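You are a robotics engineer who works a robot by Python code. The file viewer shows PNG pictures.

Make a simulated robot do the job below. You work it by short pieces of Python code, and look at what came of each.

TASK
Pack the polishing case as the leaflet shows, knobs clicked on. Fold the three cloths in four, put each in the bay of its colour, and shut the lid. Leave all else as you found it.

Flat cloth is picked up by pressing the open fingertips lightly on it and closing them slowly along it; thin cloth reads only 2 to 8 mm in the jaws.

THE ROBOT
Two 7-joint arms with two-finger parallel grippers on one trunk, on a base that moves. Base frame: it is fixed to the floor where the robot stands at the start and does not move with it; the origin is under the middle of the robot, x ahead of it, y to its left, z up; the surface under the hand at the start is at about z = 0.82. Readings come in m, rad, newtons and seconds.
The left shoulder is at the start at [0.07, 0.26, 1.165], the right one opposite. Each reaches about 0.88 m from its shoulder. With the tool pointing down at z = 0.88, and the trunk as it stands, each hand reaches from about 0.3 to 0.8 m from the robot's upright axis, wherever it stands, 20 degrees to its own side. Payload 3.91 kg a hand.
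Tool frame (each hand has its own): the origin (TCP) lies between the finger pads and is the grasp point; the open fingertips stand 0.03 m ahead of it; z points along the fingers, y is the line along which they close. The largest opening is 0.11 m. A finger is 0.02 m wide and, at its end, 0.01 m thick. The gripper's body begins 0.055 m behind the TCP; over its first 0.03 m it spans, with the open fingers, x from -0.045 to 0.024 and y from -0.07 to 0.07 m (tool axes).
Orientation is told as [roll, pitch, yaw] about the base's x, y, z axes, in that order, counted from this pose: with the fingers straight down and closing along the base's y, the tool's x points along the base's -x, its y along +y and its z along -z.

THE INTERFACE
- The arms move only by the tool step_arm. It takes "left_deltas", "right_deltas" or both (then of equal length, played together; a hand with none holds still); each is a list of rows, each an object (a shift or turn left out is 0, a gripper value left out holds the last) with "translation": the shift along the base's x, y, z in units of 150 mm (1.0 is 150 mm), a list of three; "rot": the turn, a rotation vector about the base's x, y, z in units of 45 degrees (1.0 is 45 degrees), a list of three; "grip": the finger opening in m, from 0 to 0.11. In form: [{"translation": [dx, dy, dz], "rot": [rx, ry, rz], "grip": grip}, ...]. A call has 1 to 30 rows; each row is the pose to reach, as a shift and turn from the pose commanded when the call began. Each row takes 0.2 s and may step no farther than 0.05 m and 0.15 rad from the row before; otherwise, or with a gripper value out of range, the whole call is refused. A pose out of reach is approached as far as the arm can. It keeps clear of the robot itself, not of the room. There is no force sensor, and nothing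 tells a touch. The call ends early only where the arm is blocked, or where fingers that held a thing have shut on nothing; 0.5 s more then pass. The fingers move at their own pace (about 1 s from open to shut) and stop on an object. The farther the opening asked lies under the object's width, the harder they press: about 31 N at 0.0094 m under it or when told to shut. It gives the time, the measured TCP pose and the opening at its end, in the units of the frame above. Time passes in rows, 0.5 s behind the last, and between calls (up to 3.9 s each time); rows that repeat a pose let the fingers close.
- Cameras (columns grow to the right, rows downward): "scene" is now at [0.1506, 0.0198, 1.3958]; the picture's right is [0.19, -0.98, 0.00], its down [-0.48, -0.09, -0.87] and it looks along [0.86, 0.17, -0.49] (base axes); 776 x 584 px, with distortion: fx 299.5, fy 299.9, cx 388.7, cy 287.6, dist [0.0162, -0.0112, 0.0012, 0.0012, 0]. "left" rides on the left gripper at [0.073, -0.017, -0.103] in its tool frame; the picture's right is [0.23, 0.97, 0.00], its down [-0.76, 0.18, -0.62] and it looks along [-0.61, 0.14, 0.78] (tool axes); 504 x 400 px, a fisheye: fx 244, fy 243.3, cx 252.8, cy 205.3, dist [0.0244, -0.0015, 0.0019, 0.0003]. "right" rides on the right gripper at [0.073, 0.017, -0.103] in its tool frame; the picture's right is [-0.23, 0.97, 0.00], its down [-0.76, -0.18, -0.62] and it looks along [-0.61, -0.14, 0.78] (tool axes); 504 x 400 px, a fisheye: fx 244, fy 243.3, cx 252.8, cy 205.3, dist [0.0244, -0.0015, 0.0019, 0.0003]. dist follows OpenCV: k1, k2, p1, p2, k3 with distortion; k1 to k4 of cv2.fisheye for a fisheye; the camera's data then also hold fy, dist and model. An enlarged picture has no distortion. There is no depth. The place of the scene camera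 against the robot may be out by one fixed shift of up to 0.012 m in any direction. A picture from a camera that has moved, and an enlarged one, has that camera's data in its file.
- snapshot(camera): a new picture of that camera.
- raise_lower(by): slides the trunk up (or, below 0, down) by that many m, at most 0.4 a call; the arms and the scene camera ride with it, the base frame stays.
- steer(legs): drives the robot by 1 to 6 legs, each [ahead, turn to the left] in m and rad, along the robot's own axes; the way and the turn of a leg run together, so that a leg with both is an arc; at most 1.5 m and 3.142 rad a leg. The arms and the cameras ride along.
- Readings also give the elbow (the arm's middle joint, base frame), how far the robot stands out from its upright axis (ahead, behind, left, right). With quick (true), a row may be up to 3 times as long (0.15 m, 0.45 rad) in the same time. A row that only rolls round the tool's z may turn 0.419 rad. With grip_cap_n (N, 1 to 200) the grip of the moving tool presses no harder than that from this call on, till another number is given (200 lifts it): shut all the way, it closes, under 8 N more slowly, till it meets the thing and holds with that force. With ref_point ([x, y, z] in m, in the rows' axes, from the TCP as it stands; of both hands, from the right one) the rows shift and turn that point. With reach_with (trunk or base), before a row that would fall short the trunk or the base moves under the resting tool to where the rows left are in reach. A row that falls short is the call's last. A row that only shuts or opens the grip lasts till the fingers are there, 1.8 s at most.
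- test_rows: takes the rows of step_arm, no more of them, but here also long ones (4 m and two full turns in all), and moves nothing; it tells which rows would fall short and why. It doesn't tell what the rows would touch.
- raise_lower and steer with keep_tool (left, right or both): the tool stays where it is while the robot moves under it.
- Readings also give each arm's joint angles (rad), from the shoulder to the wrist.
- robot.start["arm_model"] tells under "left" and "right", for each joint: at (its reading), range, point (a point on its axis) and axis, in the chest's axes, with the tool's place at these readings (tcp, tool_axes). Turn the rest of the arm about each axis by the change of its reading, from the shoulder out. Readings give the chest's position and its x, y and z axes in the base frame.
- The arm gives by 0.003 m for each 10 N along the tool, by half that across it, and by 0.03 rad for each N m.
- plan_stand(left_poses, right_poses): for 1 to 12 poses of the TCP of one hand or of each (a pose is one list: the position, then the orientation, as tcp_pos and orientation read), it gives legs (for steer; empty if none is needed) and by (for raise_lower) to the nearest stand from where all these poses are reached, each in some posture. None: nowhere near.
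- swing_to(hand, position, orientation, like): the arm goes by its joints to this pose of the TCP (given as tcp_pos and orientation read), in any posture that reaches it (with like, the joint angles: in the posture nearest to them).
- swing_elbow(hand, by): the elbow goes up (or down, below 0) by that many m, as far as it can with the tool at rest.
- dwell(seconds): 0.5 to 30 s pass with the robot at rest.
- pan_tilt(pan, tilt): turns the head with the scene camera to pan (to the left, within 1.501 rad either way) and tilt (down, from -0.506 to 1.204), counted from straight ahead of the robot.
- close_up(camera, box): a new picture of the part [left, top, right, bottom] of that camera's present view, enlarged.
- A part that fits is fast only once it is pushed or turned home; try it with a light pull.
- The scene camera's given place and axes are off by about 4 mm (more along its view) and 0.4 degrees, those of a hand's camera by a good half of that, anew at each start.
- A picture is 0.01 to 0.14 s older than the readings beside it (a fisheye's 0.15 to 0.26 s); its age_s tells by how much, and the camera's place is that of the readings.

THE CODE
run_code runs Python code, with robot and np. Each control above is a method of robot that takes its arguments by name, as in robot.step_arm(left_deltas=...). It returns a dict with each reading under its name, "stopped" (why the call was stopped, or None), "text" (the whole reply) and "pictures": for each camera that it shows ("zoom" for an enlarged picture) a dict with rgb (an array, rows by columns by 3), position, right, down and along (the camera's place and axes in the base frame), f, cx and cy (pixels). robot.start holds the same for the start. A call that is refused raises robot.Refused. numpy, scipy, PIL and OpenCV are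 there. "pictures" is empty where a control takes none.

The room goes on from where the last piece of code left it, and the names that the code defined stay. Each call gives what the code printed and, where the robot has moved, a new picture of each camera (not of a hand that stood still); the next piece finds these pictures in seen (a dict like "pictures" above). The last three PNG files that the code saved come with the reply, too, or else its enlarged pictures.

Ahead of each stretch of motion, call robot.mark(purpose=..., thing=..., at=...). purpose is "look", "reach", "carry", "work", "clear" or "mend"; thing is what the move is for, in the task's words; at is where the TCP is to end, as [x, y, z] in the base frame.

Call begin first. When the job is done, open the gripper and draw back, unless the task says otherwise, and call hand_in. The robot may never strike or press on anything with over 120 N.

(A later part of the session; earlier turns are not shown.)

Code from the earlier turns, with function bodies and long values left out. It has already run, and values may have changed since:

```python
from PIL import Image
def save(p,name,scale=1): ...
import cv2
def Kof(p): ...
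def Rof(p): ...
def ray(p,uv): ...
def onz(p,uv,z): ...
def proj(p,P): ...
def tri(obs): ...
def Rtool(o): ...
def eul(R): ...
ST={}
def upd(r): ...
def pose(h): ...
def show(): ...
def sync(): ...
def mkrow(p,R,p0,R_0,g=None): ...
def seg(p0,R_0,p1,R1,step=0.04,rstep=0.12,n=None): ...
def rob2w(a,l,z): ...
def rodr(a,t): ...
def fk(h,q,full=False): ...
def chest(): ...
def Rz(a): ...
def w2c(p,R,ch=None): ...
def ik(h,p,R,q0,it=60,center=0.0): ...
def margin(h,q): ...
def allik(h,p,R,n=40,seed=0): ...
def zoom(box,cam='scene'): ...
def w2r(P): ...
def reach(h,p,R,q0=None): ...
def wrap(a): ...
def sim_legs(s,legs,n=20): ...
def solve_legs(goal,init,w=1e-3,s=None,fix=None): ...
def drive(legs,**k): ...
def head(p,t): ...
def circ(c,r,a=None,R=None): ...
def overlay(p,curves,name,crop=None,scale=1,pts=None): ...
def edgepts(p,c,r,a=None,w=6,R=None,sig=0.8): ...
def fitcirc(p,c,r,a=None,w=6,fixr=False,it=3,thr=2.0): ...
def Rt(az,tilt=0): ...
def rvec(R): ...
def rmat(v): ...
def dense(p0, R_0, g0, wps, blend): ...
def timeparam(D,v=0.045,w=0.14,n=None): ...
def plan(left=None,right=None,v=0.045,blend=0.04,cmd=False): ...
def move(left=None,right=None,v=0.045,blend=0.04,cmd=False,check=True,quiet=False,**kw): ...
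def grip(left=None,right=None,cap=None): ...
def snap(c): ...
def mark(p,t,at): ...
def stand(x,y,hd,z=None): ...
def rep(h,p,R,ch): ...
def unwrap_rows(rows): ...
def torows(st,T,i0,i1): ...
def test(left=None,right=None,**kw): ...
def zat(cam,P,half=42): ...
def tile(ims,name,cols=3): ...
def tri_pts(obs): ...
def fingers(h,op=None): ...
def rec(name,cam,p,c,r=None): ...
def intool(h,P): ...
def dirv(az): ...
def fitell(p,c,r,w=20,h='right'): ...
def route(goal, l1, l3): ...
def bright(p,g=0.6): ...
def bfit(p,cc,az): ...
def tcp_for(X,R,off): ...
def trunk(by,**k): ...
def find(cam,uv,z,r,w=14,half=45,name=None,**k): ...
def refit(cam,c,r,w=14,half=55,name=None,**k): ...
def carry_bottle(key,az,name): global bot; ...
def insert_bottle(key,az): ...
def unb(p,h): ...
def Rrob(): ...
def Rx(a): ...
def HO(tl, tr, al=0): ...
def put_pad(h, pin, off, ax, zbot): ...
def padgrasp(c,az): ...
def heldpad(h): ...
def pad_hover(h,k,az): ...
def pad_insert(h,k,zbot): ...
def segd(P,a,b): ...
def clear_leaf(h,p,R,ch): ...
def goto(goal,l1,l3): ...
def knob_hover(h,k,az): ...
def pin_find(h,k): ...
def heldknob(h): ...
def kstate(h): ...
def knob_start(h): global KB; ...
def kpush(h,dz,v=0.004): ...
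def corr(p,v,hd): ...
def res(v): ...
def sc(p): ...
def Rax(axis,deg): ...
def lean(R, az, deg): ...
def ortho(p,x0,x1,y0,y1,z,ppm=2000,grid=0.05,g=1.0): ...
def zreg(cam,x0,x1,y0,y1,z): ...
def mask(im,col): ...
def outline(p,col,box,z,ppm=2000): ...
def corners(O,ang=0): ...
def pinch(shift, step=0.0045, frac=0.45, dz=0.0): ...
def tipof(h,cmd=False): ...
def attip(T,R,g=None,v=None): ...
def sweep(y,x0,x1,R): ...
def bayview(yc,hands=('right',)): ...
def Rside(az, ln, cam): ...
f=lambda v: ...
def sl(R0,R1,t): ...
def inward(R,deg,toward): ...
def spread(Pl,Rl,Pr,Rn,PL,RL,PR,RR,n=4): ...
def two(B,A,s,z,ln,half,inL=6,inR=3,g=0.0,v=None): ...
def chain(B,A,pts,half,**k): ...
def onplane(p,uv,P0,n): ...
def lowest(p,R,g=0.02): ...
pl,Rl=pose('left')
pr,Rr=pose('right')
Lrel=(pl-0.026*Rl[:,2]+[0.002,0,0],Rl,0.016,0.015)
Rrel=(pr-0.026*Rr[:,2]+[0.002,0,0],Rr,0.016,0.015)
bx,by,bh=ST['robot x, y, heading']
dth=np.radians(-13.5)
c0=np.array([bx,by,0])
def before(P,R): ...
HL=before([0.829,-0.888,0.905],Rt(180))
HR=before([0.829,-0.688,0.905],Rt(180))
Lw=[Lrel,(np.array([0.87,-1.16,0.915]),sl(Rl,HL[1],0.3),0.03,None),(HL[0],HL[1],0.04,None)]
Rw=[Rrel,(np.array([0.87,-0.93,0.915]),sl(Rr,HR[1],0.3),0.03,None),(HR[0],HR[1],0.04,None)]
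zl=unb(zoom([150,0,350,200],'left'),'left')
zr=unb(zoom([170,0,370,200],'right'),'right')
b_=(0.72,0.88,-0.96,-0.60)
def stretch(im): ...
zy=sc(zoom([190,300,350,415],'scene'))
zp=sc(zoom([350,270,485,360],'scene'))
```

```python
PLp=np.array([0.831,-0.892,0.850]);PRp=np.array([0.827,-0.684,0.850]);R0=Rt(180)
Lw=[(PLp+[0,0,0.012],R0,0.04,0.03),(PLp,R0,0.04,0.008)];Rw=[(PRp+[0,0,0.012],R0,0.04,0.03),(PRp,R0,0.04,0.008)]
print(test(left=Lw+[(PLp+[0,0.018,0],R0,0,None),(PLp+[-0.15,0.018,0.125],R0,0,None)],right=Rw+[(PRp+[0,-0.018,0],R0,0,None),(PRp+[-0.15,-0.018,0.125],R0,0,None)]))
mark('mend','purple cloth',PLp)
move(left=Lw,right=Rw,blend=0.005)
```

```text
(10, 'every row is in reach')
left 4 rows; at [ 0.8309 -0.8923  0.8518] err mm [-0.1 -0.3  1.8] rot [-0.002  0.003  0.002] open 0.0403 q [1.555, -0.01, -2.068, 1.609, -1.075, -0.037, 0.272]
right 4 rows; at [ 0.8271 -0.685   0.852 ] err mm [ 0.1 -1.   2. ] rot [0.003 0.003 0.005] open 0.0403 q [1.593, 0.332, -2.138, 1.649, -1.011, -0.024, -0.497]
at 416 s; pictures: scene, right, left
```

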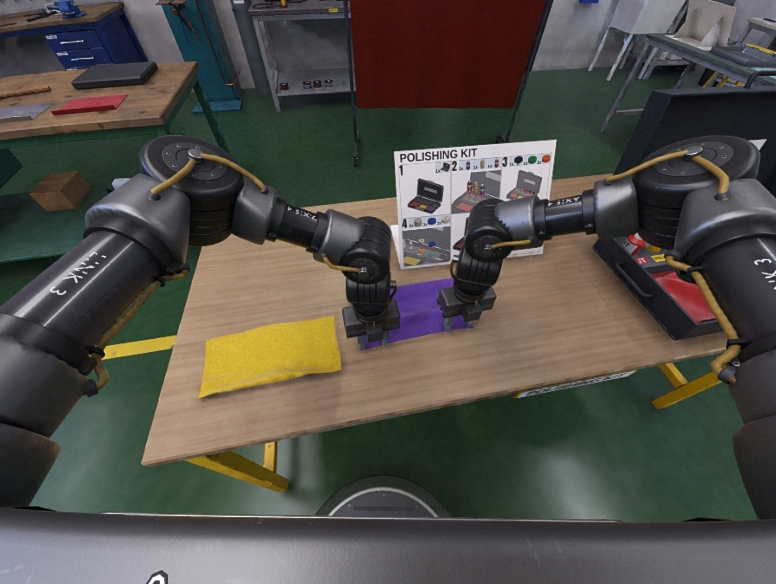

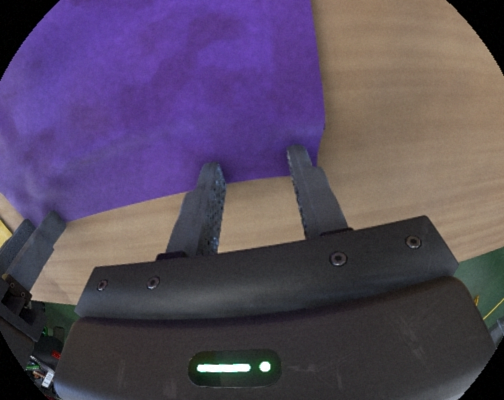

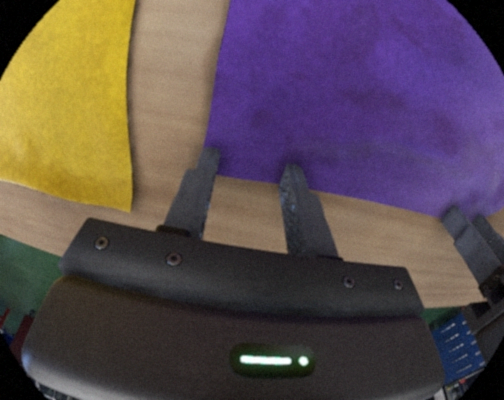

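```python
pinch({'left':[0,1,0],'right':[0,-1,0]},step=0.005,frac=0.45)
zl=unb(zoom([150,0,350,200],'left'),'left');zr=unb(zoom([150,0,350,200],'right'),'right');zp=sc(zoom([350,270,485,360],'scene'))
tile([bright(zl,0.6)['rgb'],bright(zr,0.6)['rgb']],'b.png',2);Image.fromarray(bright(zp,0.6)['rgb']).save('a.png')
```

```text
left opening 0.0025 give [ 0.1 -1.6  1.7] None
right opening 0.0023 give [ 0.  -0.4  1.9] None
at 418 s; pictures: scene, right, left, b.png, a.png
```

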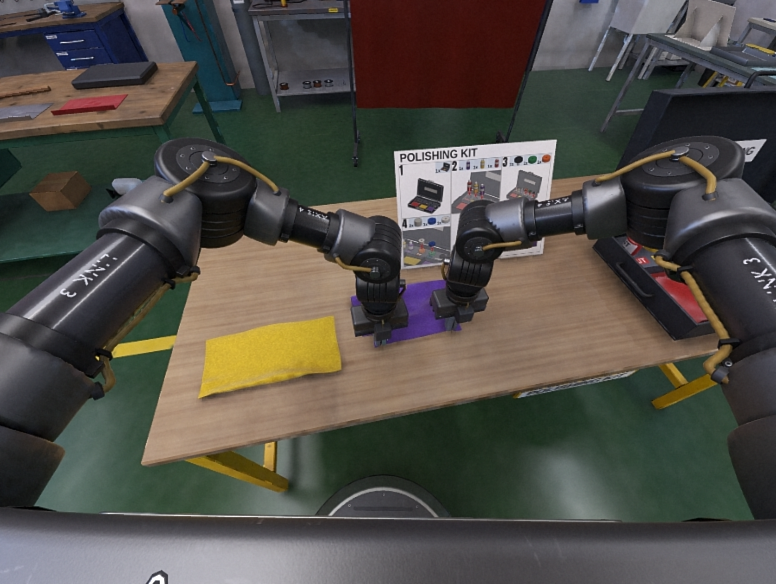

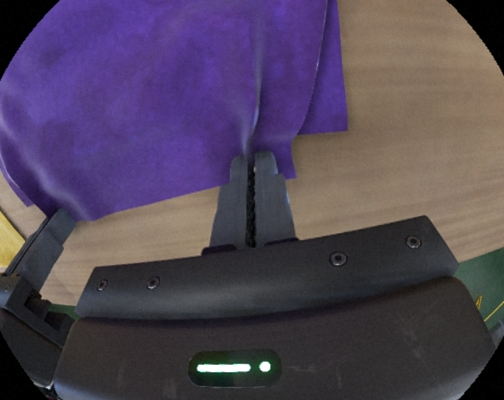

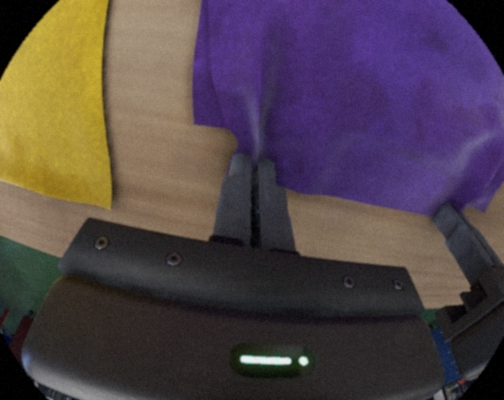

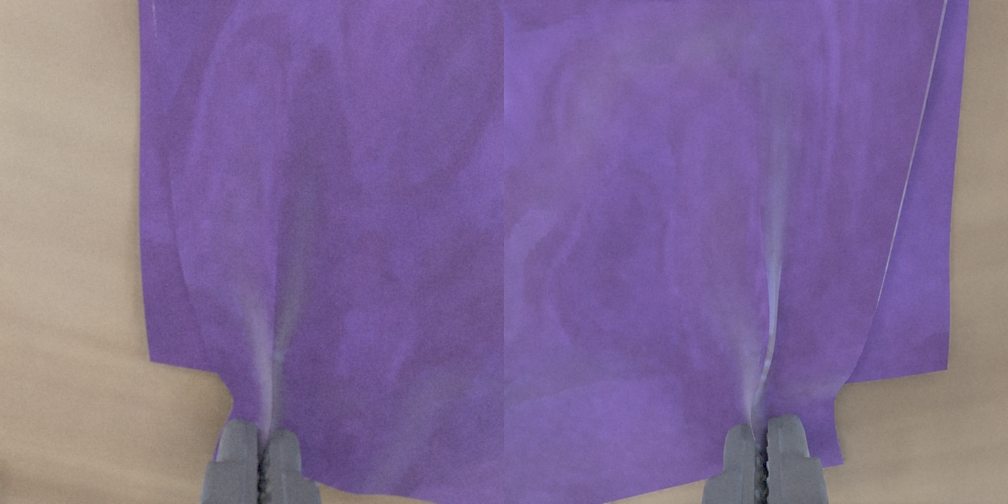

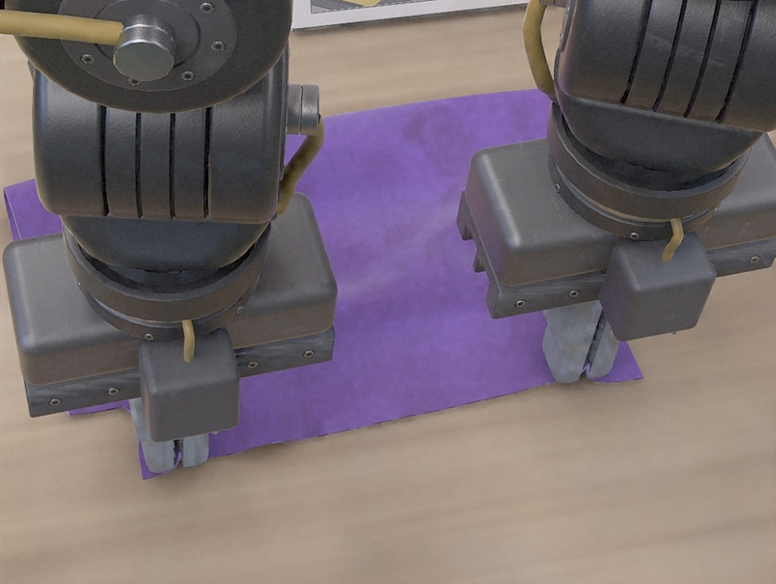

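```python
print(onz(zl,(150,361),0.823),onz(zr,(947-504,369),0.823))
sync();pl,Rl=pose('left');pr,Rr=pose('right');yl,yr=pl[1],pr[1]
def pp(x,z,v=None,g=0): return (np.array([x+0.002,yl,z+0.03]),R0,g,v),(np.array([x-0.002,yr,z+0.03]),R0,g,v)
W=[pp(0.82,0.855),pp(0.79,0.90),pp(0.745,0.932),pp(0.692,0.938)]
mark('mend','purple cloth',W[-1][0][0])
move(left=[w[0] for w in W],right=[w[1] for w in W],v=0.025)
zl=unb(zoom([130,40,380,290],'left'),'left');zr=unb(zoom([130,40,380,290],'right'),'right');zp=sc(zoom([335,240,495,360],'scene'))
Image.fromarray(bright(zp,0.6)['rgb']).save('a.png')
Image.fromarray(ortho(zp,0.62,0.86,-0.98,-0.6,0.823,2500,grid=0.02,g=0.7)).save('c.png')
```

```text
[ 0.8108 -0.9131  0.823 ] [ 0.814  -0.6434  0.823 ]
left 9 rows; at [ 0.6938 -0.8744  0.9667] err mm [-0.2  1.2 -1.3] rot [-0.002 -0.003  0.002] open 0.0023 q [1.745, -0.072, -2.091, 1.119, -1.159, 0.387, -0.117]
right 9 rows; at [ 0.6897 -0.7033  0.9662] err mm [-0.3 -0.9 -1.8] rot [ 0.    -0.003  0.   ] open 0.0023 q [1.745, 0.047, -2.176, 1.03, -1.133, 0.452, -0.77]
at 420 s; pictures: scene, right, left, a.png, c.png
```

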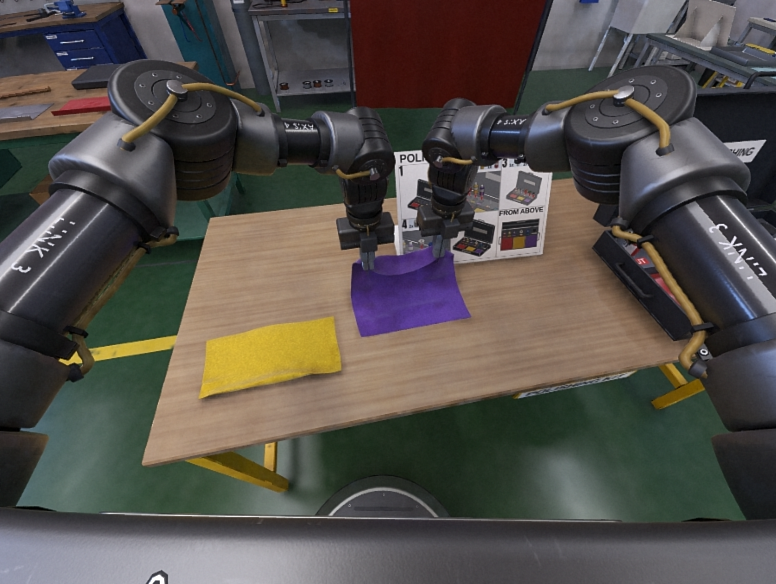

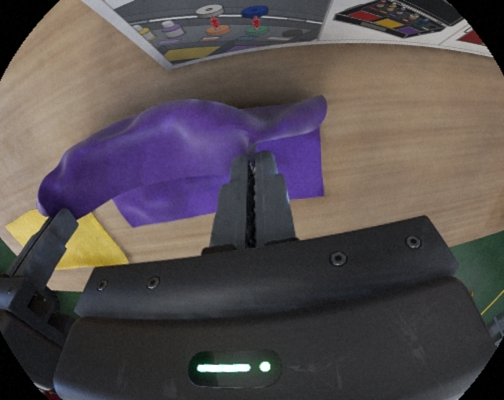

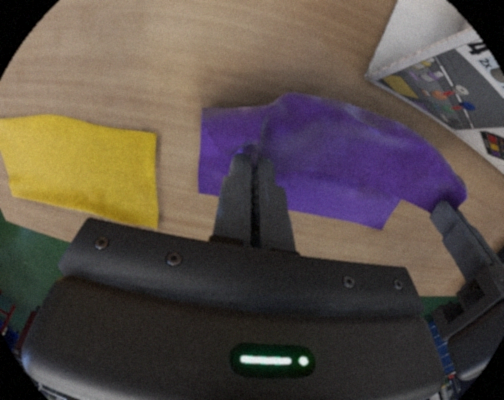

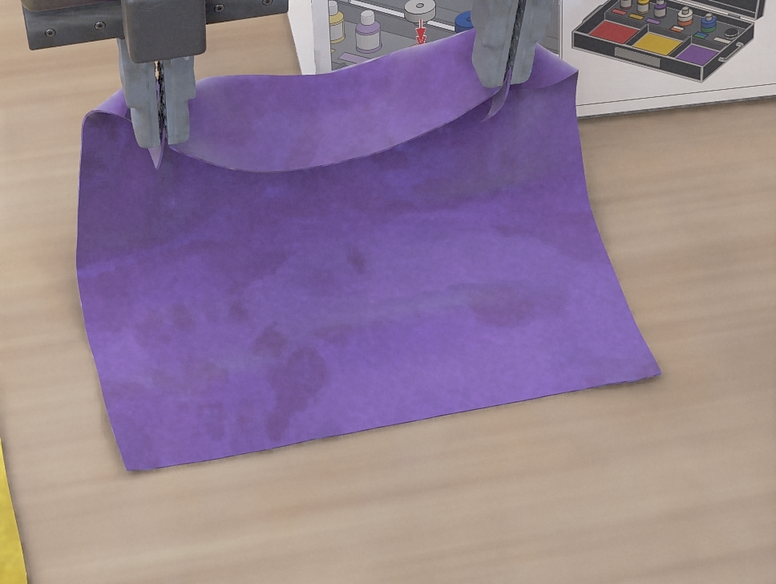

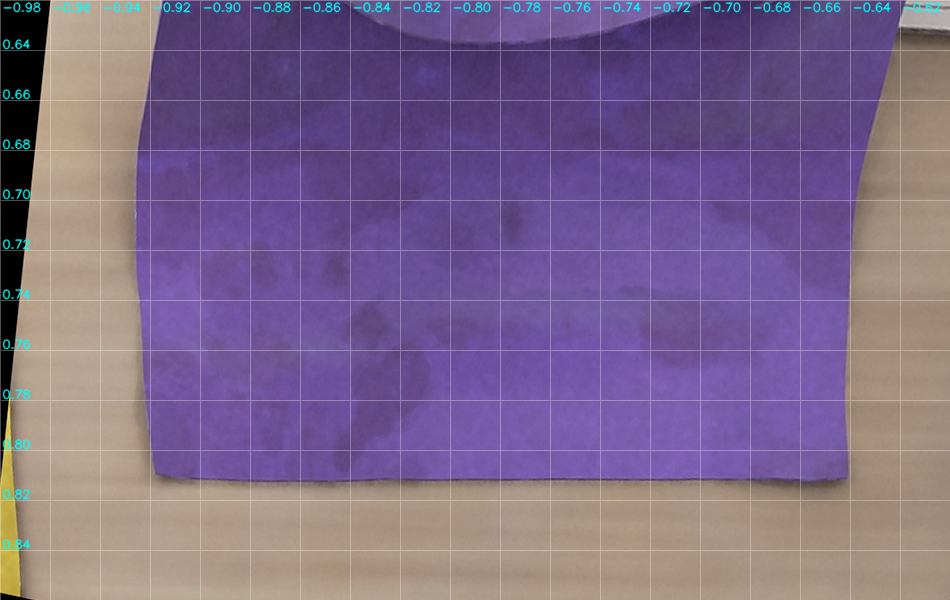

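```python
W=[pp(0.690,0.921),pp(0.745,0.908),pp(0.783,0.872),pp(0.802,0.829,0.012)]
mark('mend','purple cloth',W[-1][0][0])
move(left=[w[0] for w in W],right=[w[1] for w in W],v=0.022,blend=0.012)
pL=unb(snap('left'),'left');pR=unb(snap('right'),'right');zp=sc(zoom([335,255,495,375],'scene'))
Image.fromarray(bright(zp,0.6)['rgb']).save('a.png')
tile([stretch(ortho(p_,0.64,0.85,-0.96,-0.6,0.825,2100,grid=0.02,g=0.7)) for p_ in (pL,pR)],'c.png',2)
```

```text
left 11 rows; at [ 0.8035 -0.8755  0.8582] err mm [-0.5  0.1 -0.8] rot [-0.    -0.005 -0.007] open 0.0023 q [1.574, -0.044, -2.075, 1.478, -1.068, 0.052, 0.183]
right 11 rows; at [ 0.8005 -0.7018  0.8592] err mm [0.5 0.6 0.2] rot [-0.    -0.003 -0.002] open 0.0023 q [1.607, 0.26, -2.135, 1.548, -1.019, 0.051, -0.508]
at 423 s; pictures: scene, right, left, a.png, c.png
```

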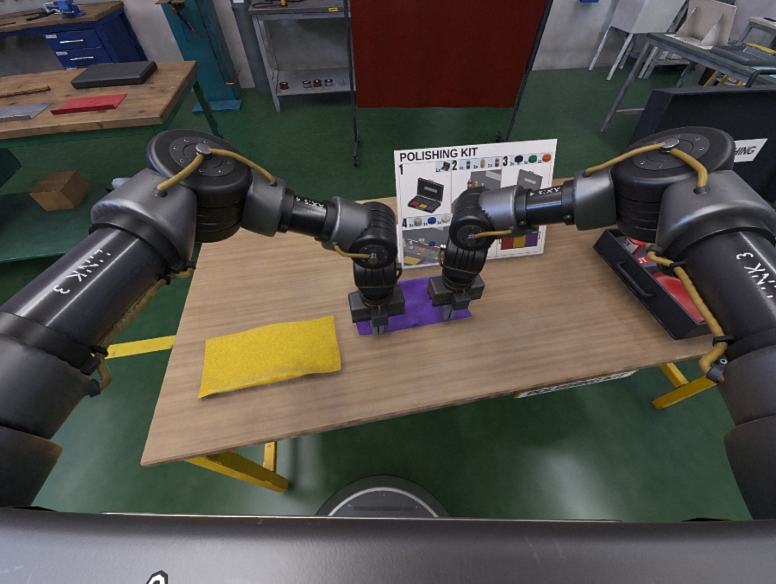

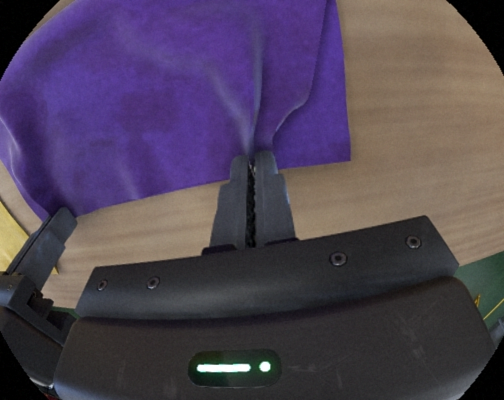

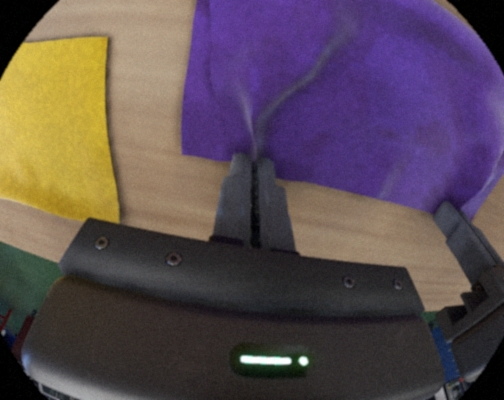

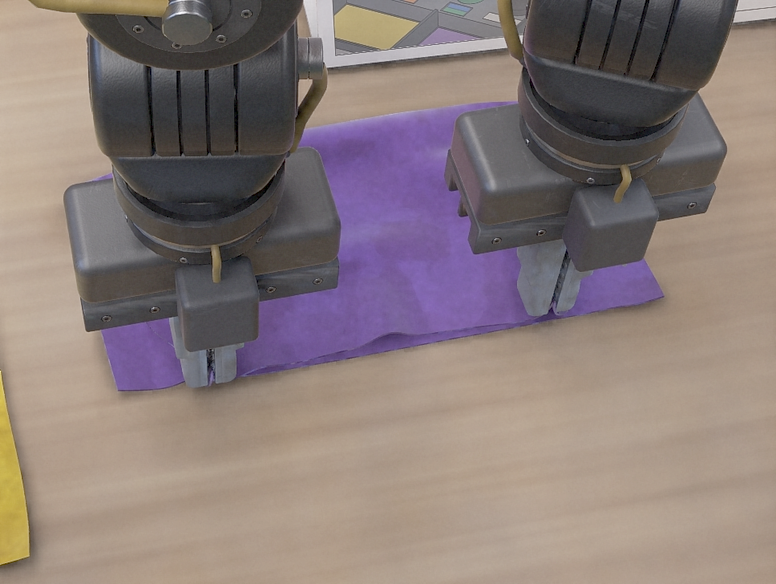

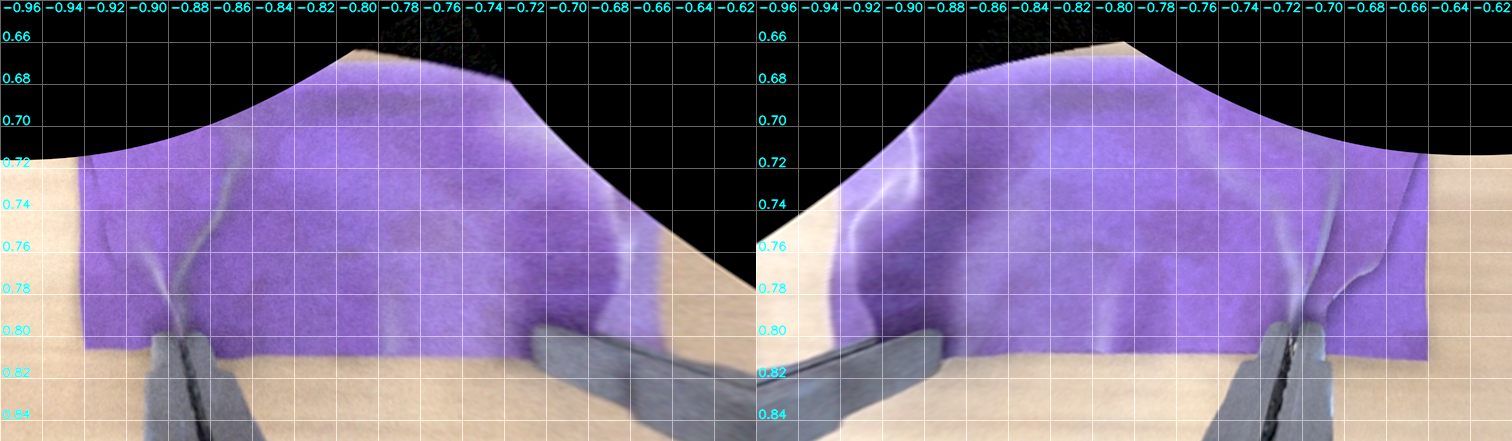

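```python
pl,Rl=pose('left');pr,Rr=pose('right')
Lw=[(pl+[0.002,-0.005,-0.002],R0,0.0,0.005),(pl+[0.002,-0.024,-0.002],R0,0.04,0.005),(pl+[0.002,-0.028,0.04],R0,0.044,None)]
Rw=[(pr+[0.004,0.005,-0.003],R0,0.0,0.005),(pr+[0.004,0.024,-0.003],R0,0.04,0.005),(pr+[0.004,0.028,0.04],R0,0.044,None)]
mark('clear','purple cloth',Lw[-1][0])
move(left=Lw,right=Rw,blend=0.002)
pL=unb(snap('left'),'left');pR=unb(snap('right'),'right');zp=sc(zoom([335,255,495,375],'scene'))
Image.fromarray(bright(zp,0.6)['rgb']).save('a.png')
tile([stretch(ortho(p_,0.64,0.85,-0.96,-0.6,0.825,2100,grid=0.02,g=0.7)) for p_ in (pL,pR)],'c.png',2)
```

```text
left 8 rows; at [ 0.8059 -0.904   0.8987] err mm [ 0.4 -0.5  0.5] rot [0.005 0.007 0.004] open 0.0449 q [1.651, 0.052, -2.025, 1.653, -1.114, 0.035, 0.253]
right 8 rows; at [ 0.8048 -0.6734  0.8987] err mm [ 0.3  0.4 -0.5] rot [0.    0.    0.005] open 0.0449 q [1.686, 0.344, -2.115, 1.627, -1.061, 0.082, -0.531]
at 426 s; pictures: scene, right, left, a.png, c.png
```

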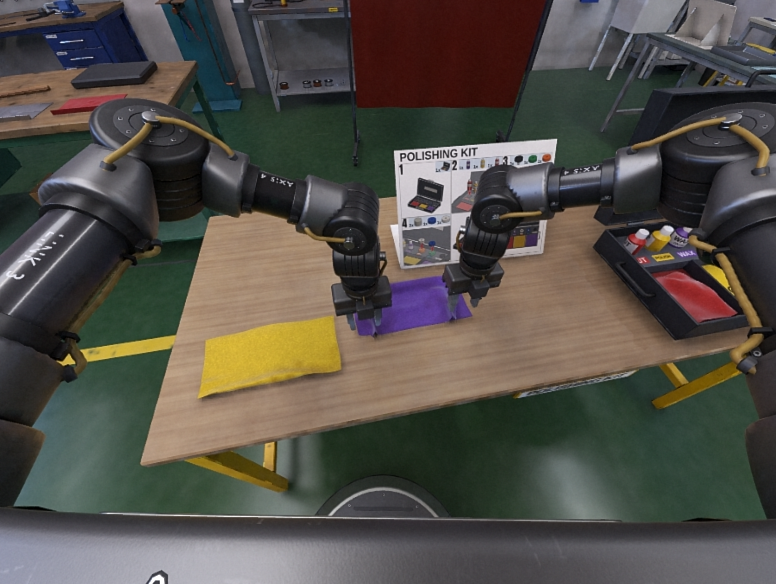

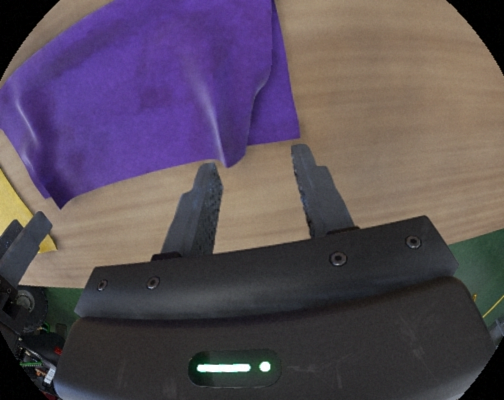

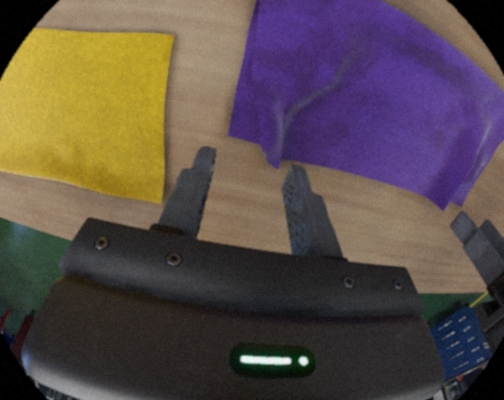

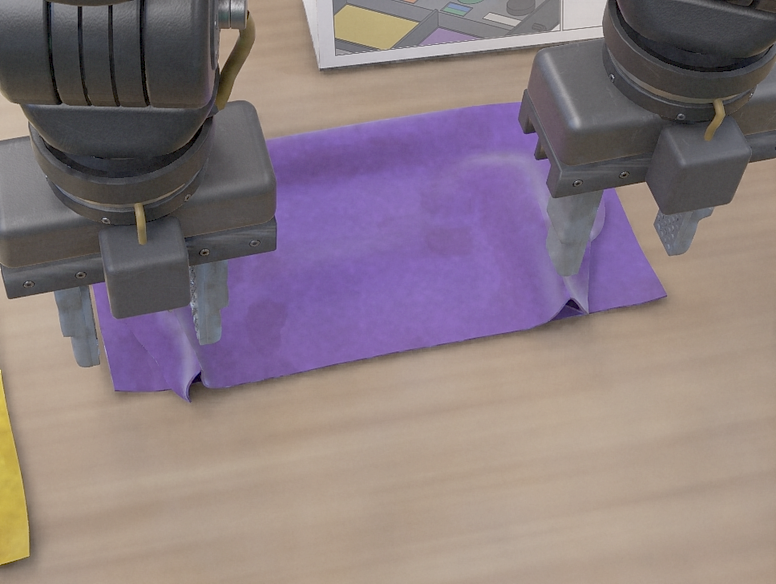

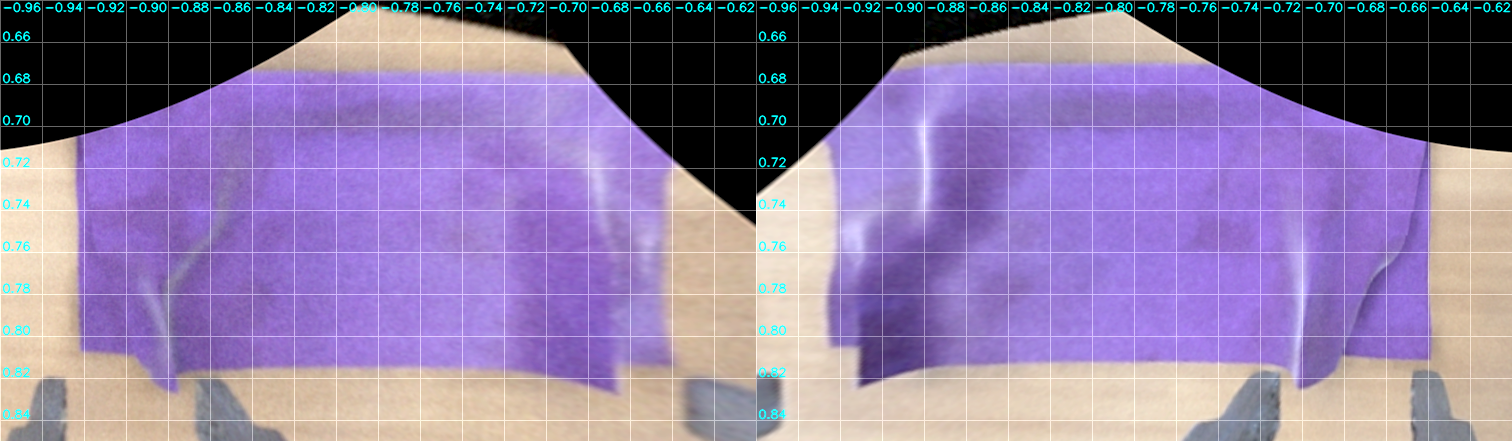

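```python
PLc=np.array([0.811,-1.122,0.851]);PRc=np.array([0.742,-0.7865,0.851]);g2=0.054
Lw=[(np.array([0.809,-1.07,0.895]),R0,g2,None),(PLc+[0,0,0.014],R0,g2,0.03),(PLc,R0,g2,0.008)]
Rw=[(np.array([0.76,-0.755,0.89]),R0,g2,None),(PRc+[0,0,0.014],R0,g2,0.03),(PRc,R0,g2,0.008)]
mark('reach','yellow and purple cloths',PLc)
move(left=Lw,right=Rw,blend=0.012)
pL=unb(snap('left'),'left');pR=unb(snap('right'),'right')
tile([stretch(ortho(pL,0.70,0.92,-1.30,-0.94,0.825,2100,grid=0.02,g=0.7)),stretch(ortho(pR,0.64,0.86,-0.96,-0.6,0.825,2100,grid=0.02,g=0.7))],'c.png',2)
```

```text
left 9 rows; at [ 0.811  -1.1218  0.8522] err mm [0.  0.2 1.2] rot [-0.002 -0.004  0.003] open 0.0528 q [1.611, 0.578, -2.196, 2.002, -1.004, -0.204, 0.014]
right 9 rows; at [ 0.7419 -0.7867  0.8524] err mm [-0.1 -0.2  1.4] rot [-0.    -0.002 -0.003] open 0.054 q [1.545, -0.017, -2.117, 1.166, -1.054, 0.183, -0.557]
at 428 s; pictures: scene, right, left, c.png
```

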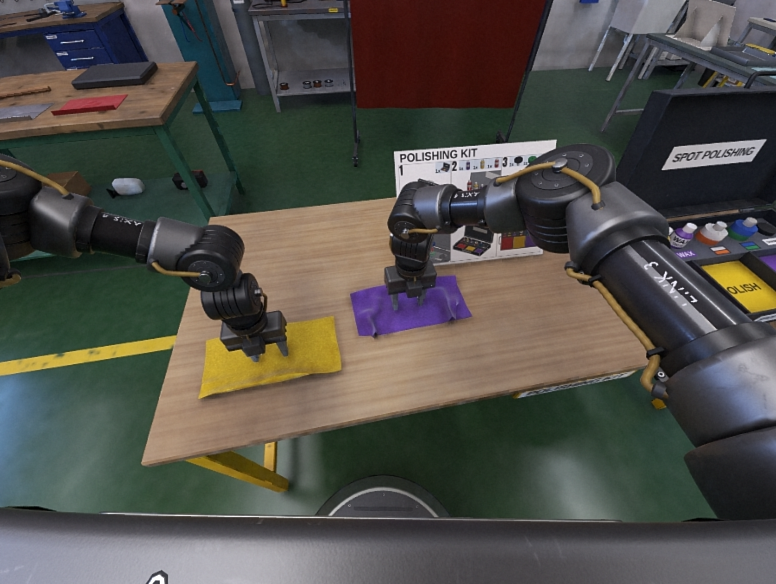

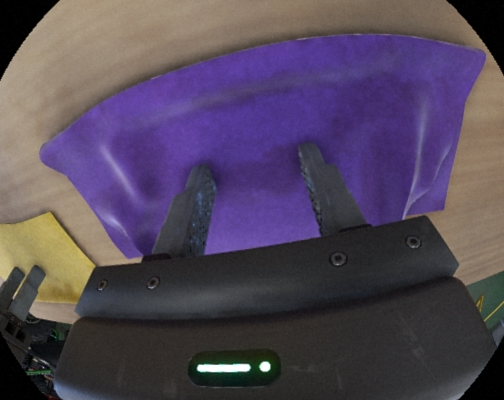

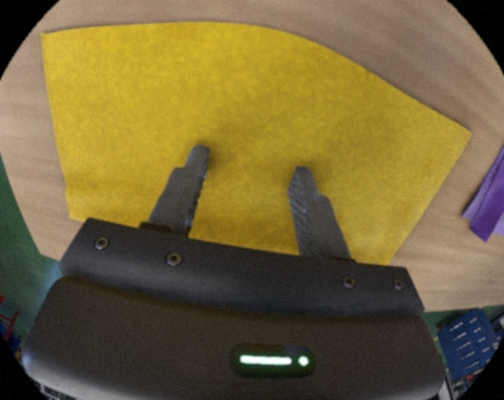

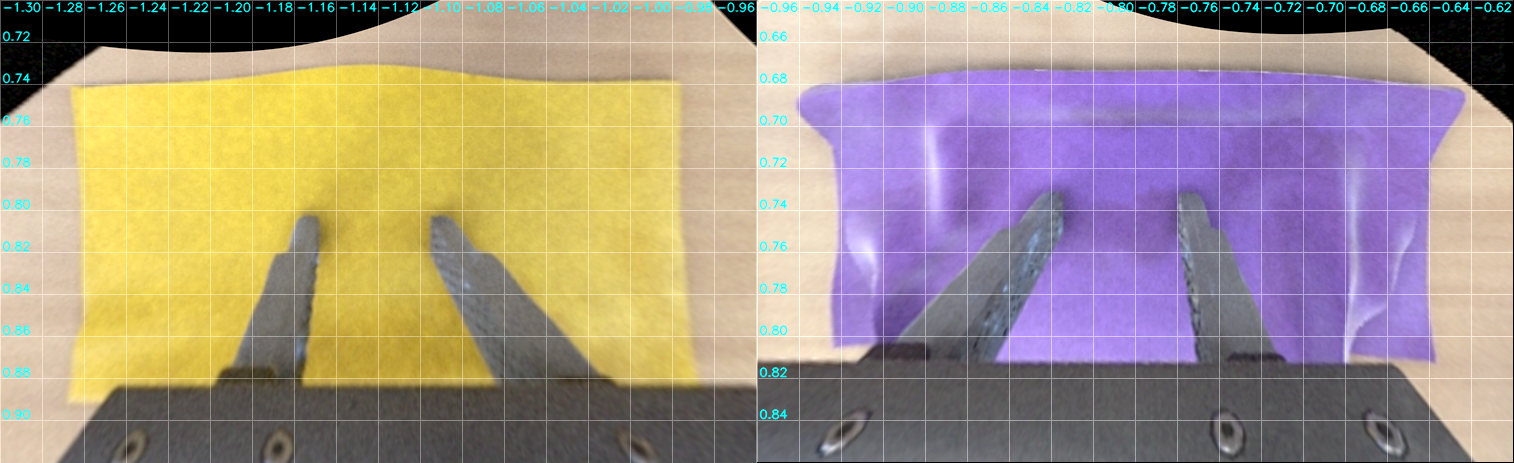

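```python
mark('work','yellow and purple cloths',PLc)
pinch({'left':[0,0,0],'right':[0,0,0]},step=0.005,dz=-0.0005)
pL=unb(snap('left'),'left');pR=unb(snap('right'),'right')
tile([stretch(ortho(pL,0.70,0.92,-1.30,-0.94,0.825,2100,grid=0.02,g=0.7)),stretch(ortho(pR,0.64,0.86,-0.96,-0.6,0.825,2100,grid=0.02,g=0.7))],'c.png',2)
zp=sc(zoom([190,255,495,410],'scene'));Image.fromarray(bright(zp,0.7)['rgb']).save('a.png')
```

```text
left opening 0.0101 give [0.6 0.3 1.6] None
right opening 0.0097 give [ 0.3 -0.2  1.8] None
at 433 s; pictures: scene, right, left, c.png, a.png
```

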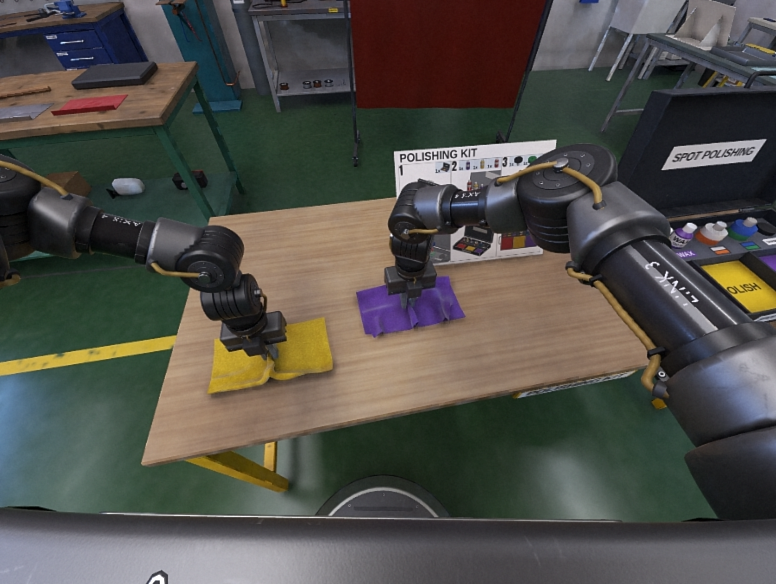

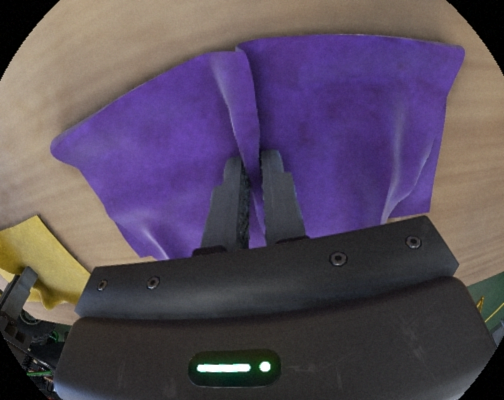

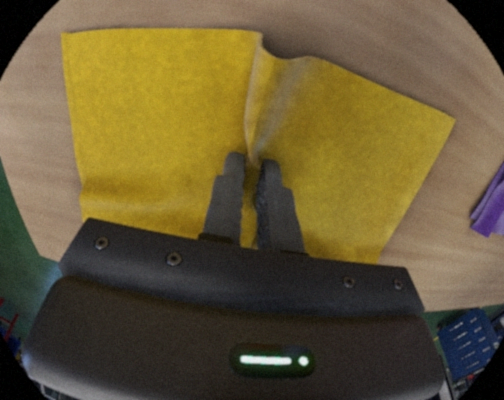

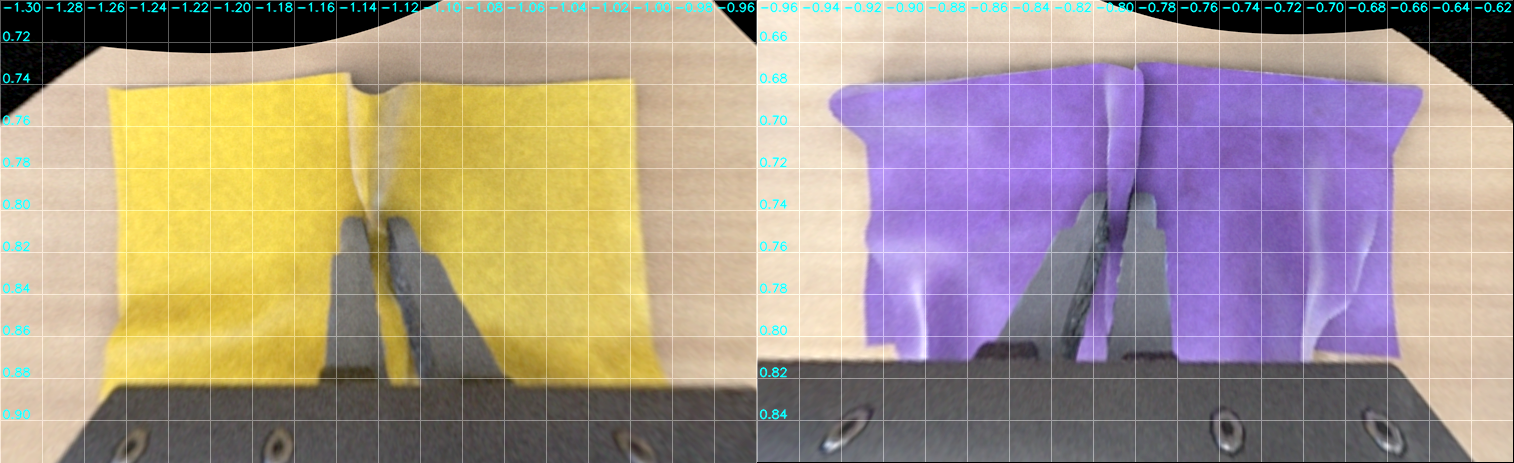

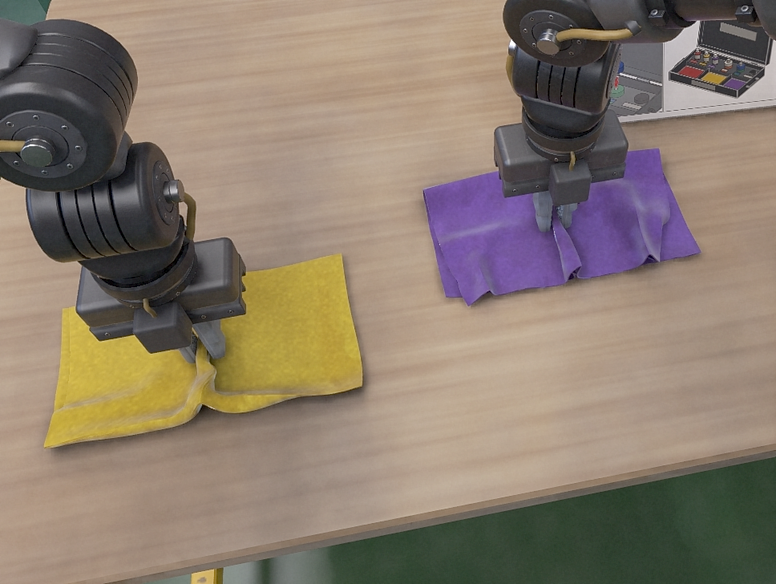

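```python
r_=robot.snapshot(camera='scene');print({k:v for k,v in r_.items() if 'opening' in k})
sync();pl,Rl=pose('left');pr,Rr=pose('right')
mark('carry','yellow and purple cloths',pl+[0,0,0.19])
move(left=[(pl+[0,0,0.05],R0,0,0.02),(pl+[0,0.02,0.19],R0,0,0.03)],right=[(pr+[0,0,0.05],R0,0,0.02),(pr+[0.04,0.02,0.19],R0,0,0.03)])
zp=sc(zoom([150,215,495,390],'scene'));Image.fromarray(bright(zp,0.7)['rgb']).save('a.png')
```

```text
{}
left 9 rows; at [ 0.8115 -1.1021  1.0408] err mm [-0.1 -0.4 -1.3] rot [ 0.    -0.007  0.   ] open 0.0101 q [2.023, 0.595, -2.025, 2.201, -1.201, 0.197, 0.215]
right 9 rows; at [ 0.782  -0.7668  1.0409] err mm [-0.3 -0.1 -1.4] rot [-0.002 -0.009  0.005] open 0.0095 q [1.918, 0.157, -1.97, 1.595, -1.22, 0.344, -0.375]
at 435 s; pictures: scene, right, left, a.png
```

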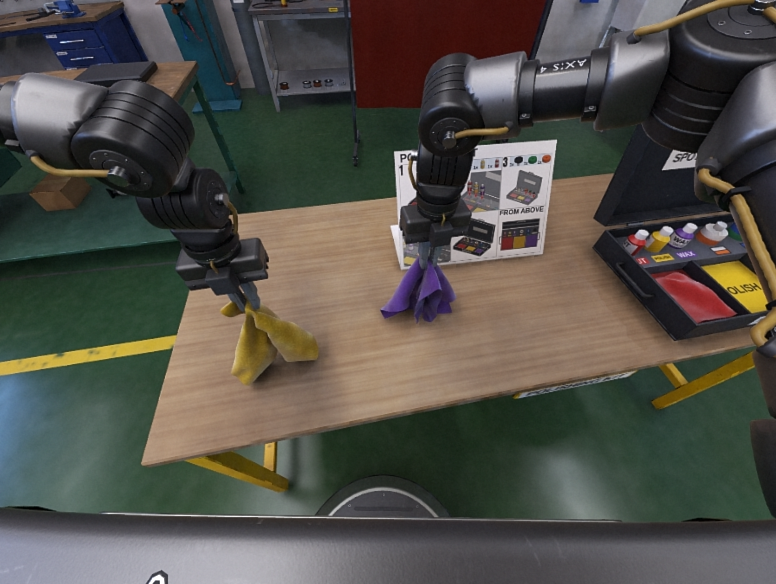

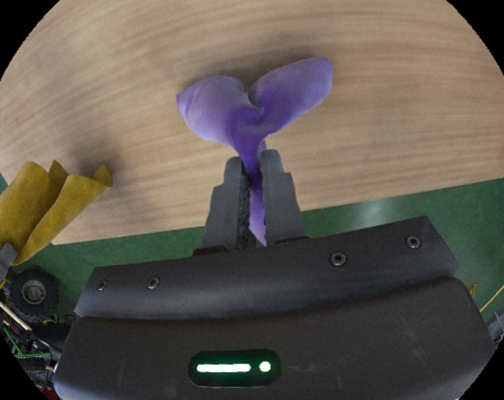

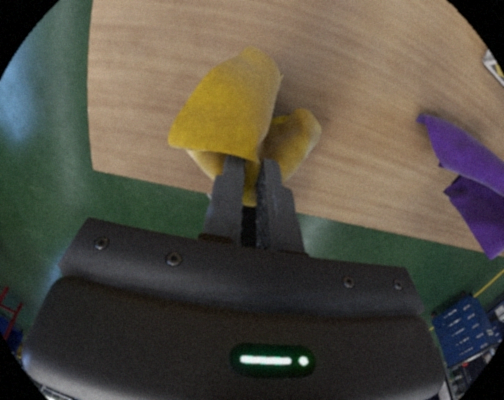

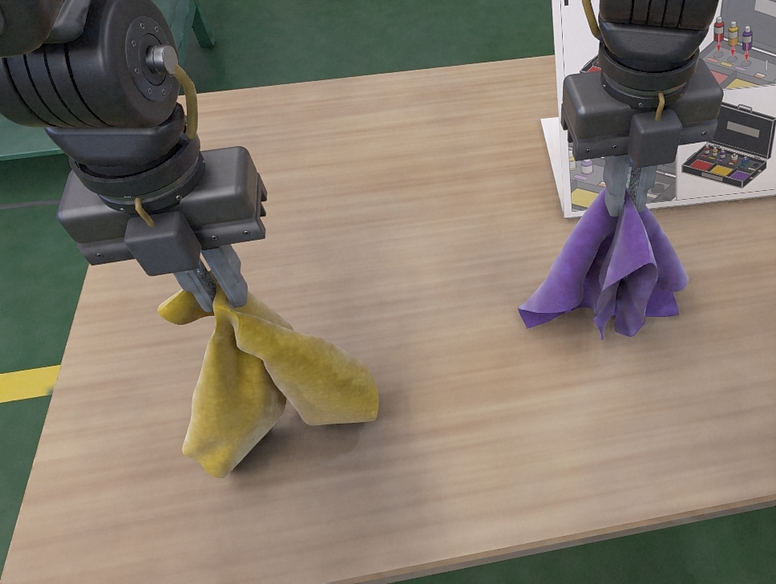

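```python
zy=sc(zoom([205,285,335,395],'scene'));zp=sc(zoom([365,245,475,335],'scene'))
zl=unb(zoom([150,30,340,220],'left'),'left');zr=unb(zoom([160,40,350,230],'right'),'right')
zl2=unb(zoom([370,90,504,280],'left'),'left');zr2=unb(zoom([0,130,140,290],'right'),'right')
tile([bright(zy,0.7)['rgb'],bright(zp,0.6)['rgb']],'a.png',2)
tile([bright(zl,0.6)['rgb'],bright(zr,0.7)['rgb'],bright(zr2,0.6)['rgb'],bright(zl2,0.6)['rgb']],'b.png',2)
```

```text
at 437 s; pictures: a.png, b.png
```

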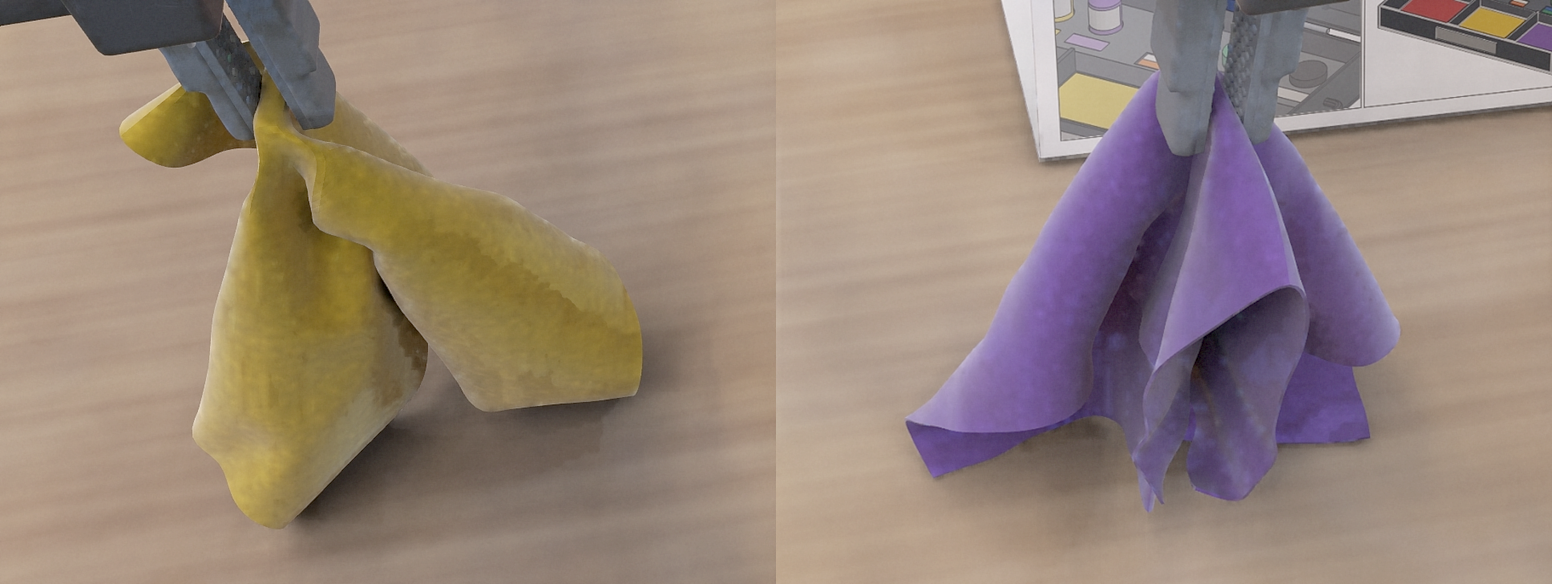

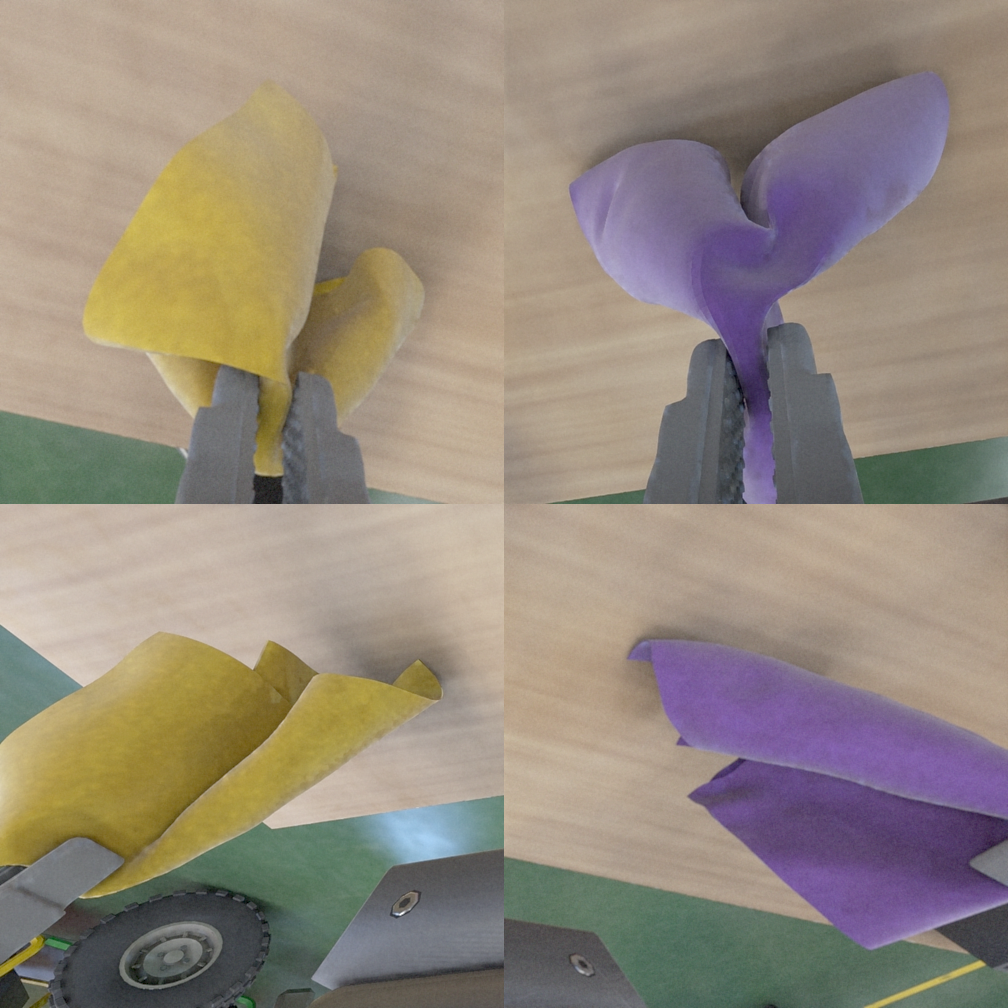

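```python
import os
print(os.getcwd());fs=sorted(os.listdir('.'));print(len(fs),fs[:80])
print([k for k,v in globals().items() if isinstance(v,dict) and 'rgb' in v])
```

```text
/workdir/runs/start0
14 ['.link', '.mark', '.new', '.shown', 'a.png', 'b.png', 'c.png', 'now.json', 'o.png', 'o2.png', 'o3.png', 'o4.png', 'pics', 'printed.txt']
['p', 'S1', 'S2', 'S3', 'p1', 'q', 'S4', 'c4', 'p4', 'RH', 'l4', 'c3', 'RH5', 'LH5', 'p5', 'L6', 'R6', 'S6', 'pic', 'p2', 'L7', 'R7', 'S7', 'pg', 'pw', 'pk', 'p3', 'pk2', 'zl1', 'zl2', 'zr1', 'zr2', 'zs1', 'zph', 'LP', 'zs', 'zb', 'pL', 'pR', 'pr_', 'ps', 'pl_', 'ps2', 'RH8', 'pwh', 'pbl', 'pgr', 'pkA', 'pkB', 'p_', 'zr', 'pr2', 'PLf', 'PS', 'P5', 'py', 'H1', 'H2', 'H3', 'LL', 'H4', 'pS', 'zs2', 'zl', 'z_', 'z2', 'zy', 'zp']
at 437 s; pictures: none, as the robot has not moved
```

```python
fs=sorted(os.listdir('pics'));print(len(fs));print(fs[:12]);print(fs[-260::6])
```

```text
1592
['000_left.json', '000_left.png', '000_right.json', '000_right.png', '000_scene.json', '000_scene.png', '001_left.json', '001_left.png', '001_right.json', '001_right.png', '001_scene.json', '001_scene.png']
['825_right.json', '828_zoom.json', '832_right.json', '834_zoom.json', '840_zoom.json', '842_right.json', '844_right.json', '849_right.json', '851_right.json', '855_right.json', '858_left.json', '860_right.json', '864_zoom.json', '865_scene.json', '873_left.json', '875_left.json', '877_right.json', '881_right.json', '887_left.json', '891_zoom.json', '892_scene.json', '898_left.json', '901_zoom.json', '903_right.json', '906_right.json', '912_right.json', '914_zoom.json', '920_left.json', '922_zoom.json', '925_left.json', '928_zoom.json', '931_left.json', '934_left.json', '937_left.json', '940_left.json', '943_left.json', '946_left.json', '948_right.json',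 '951_right.json', '953_right.json', '957_zoom.json', '958_scene.json', '961_zoom.json', '964_zoom.json']
at 437 s; pictures: none, as the robot has not moved
```

```python
sc_=[f for f in fs if f.endswith('_scene.png') and 560<int(f[:3])<830]
ims=[]
for f in sc_[::2]:
    im=np.array(Image.open('pics/'+f).convert('RGB').resize((194,146)));cv2.putText(im,f[:3],(2,12),0,0.45,(0,255,255),1);ims.append(im)
print(len(ims));tile(ims,'a.png',8)
```

```text
24
at 437 s; pictures: a.png
```

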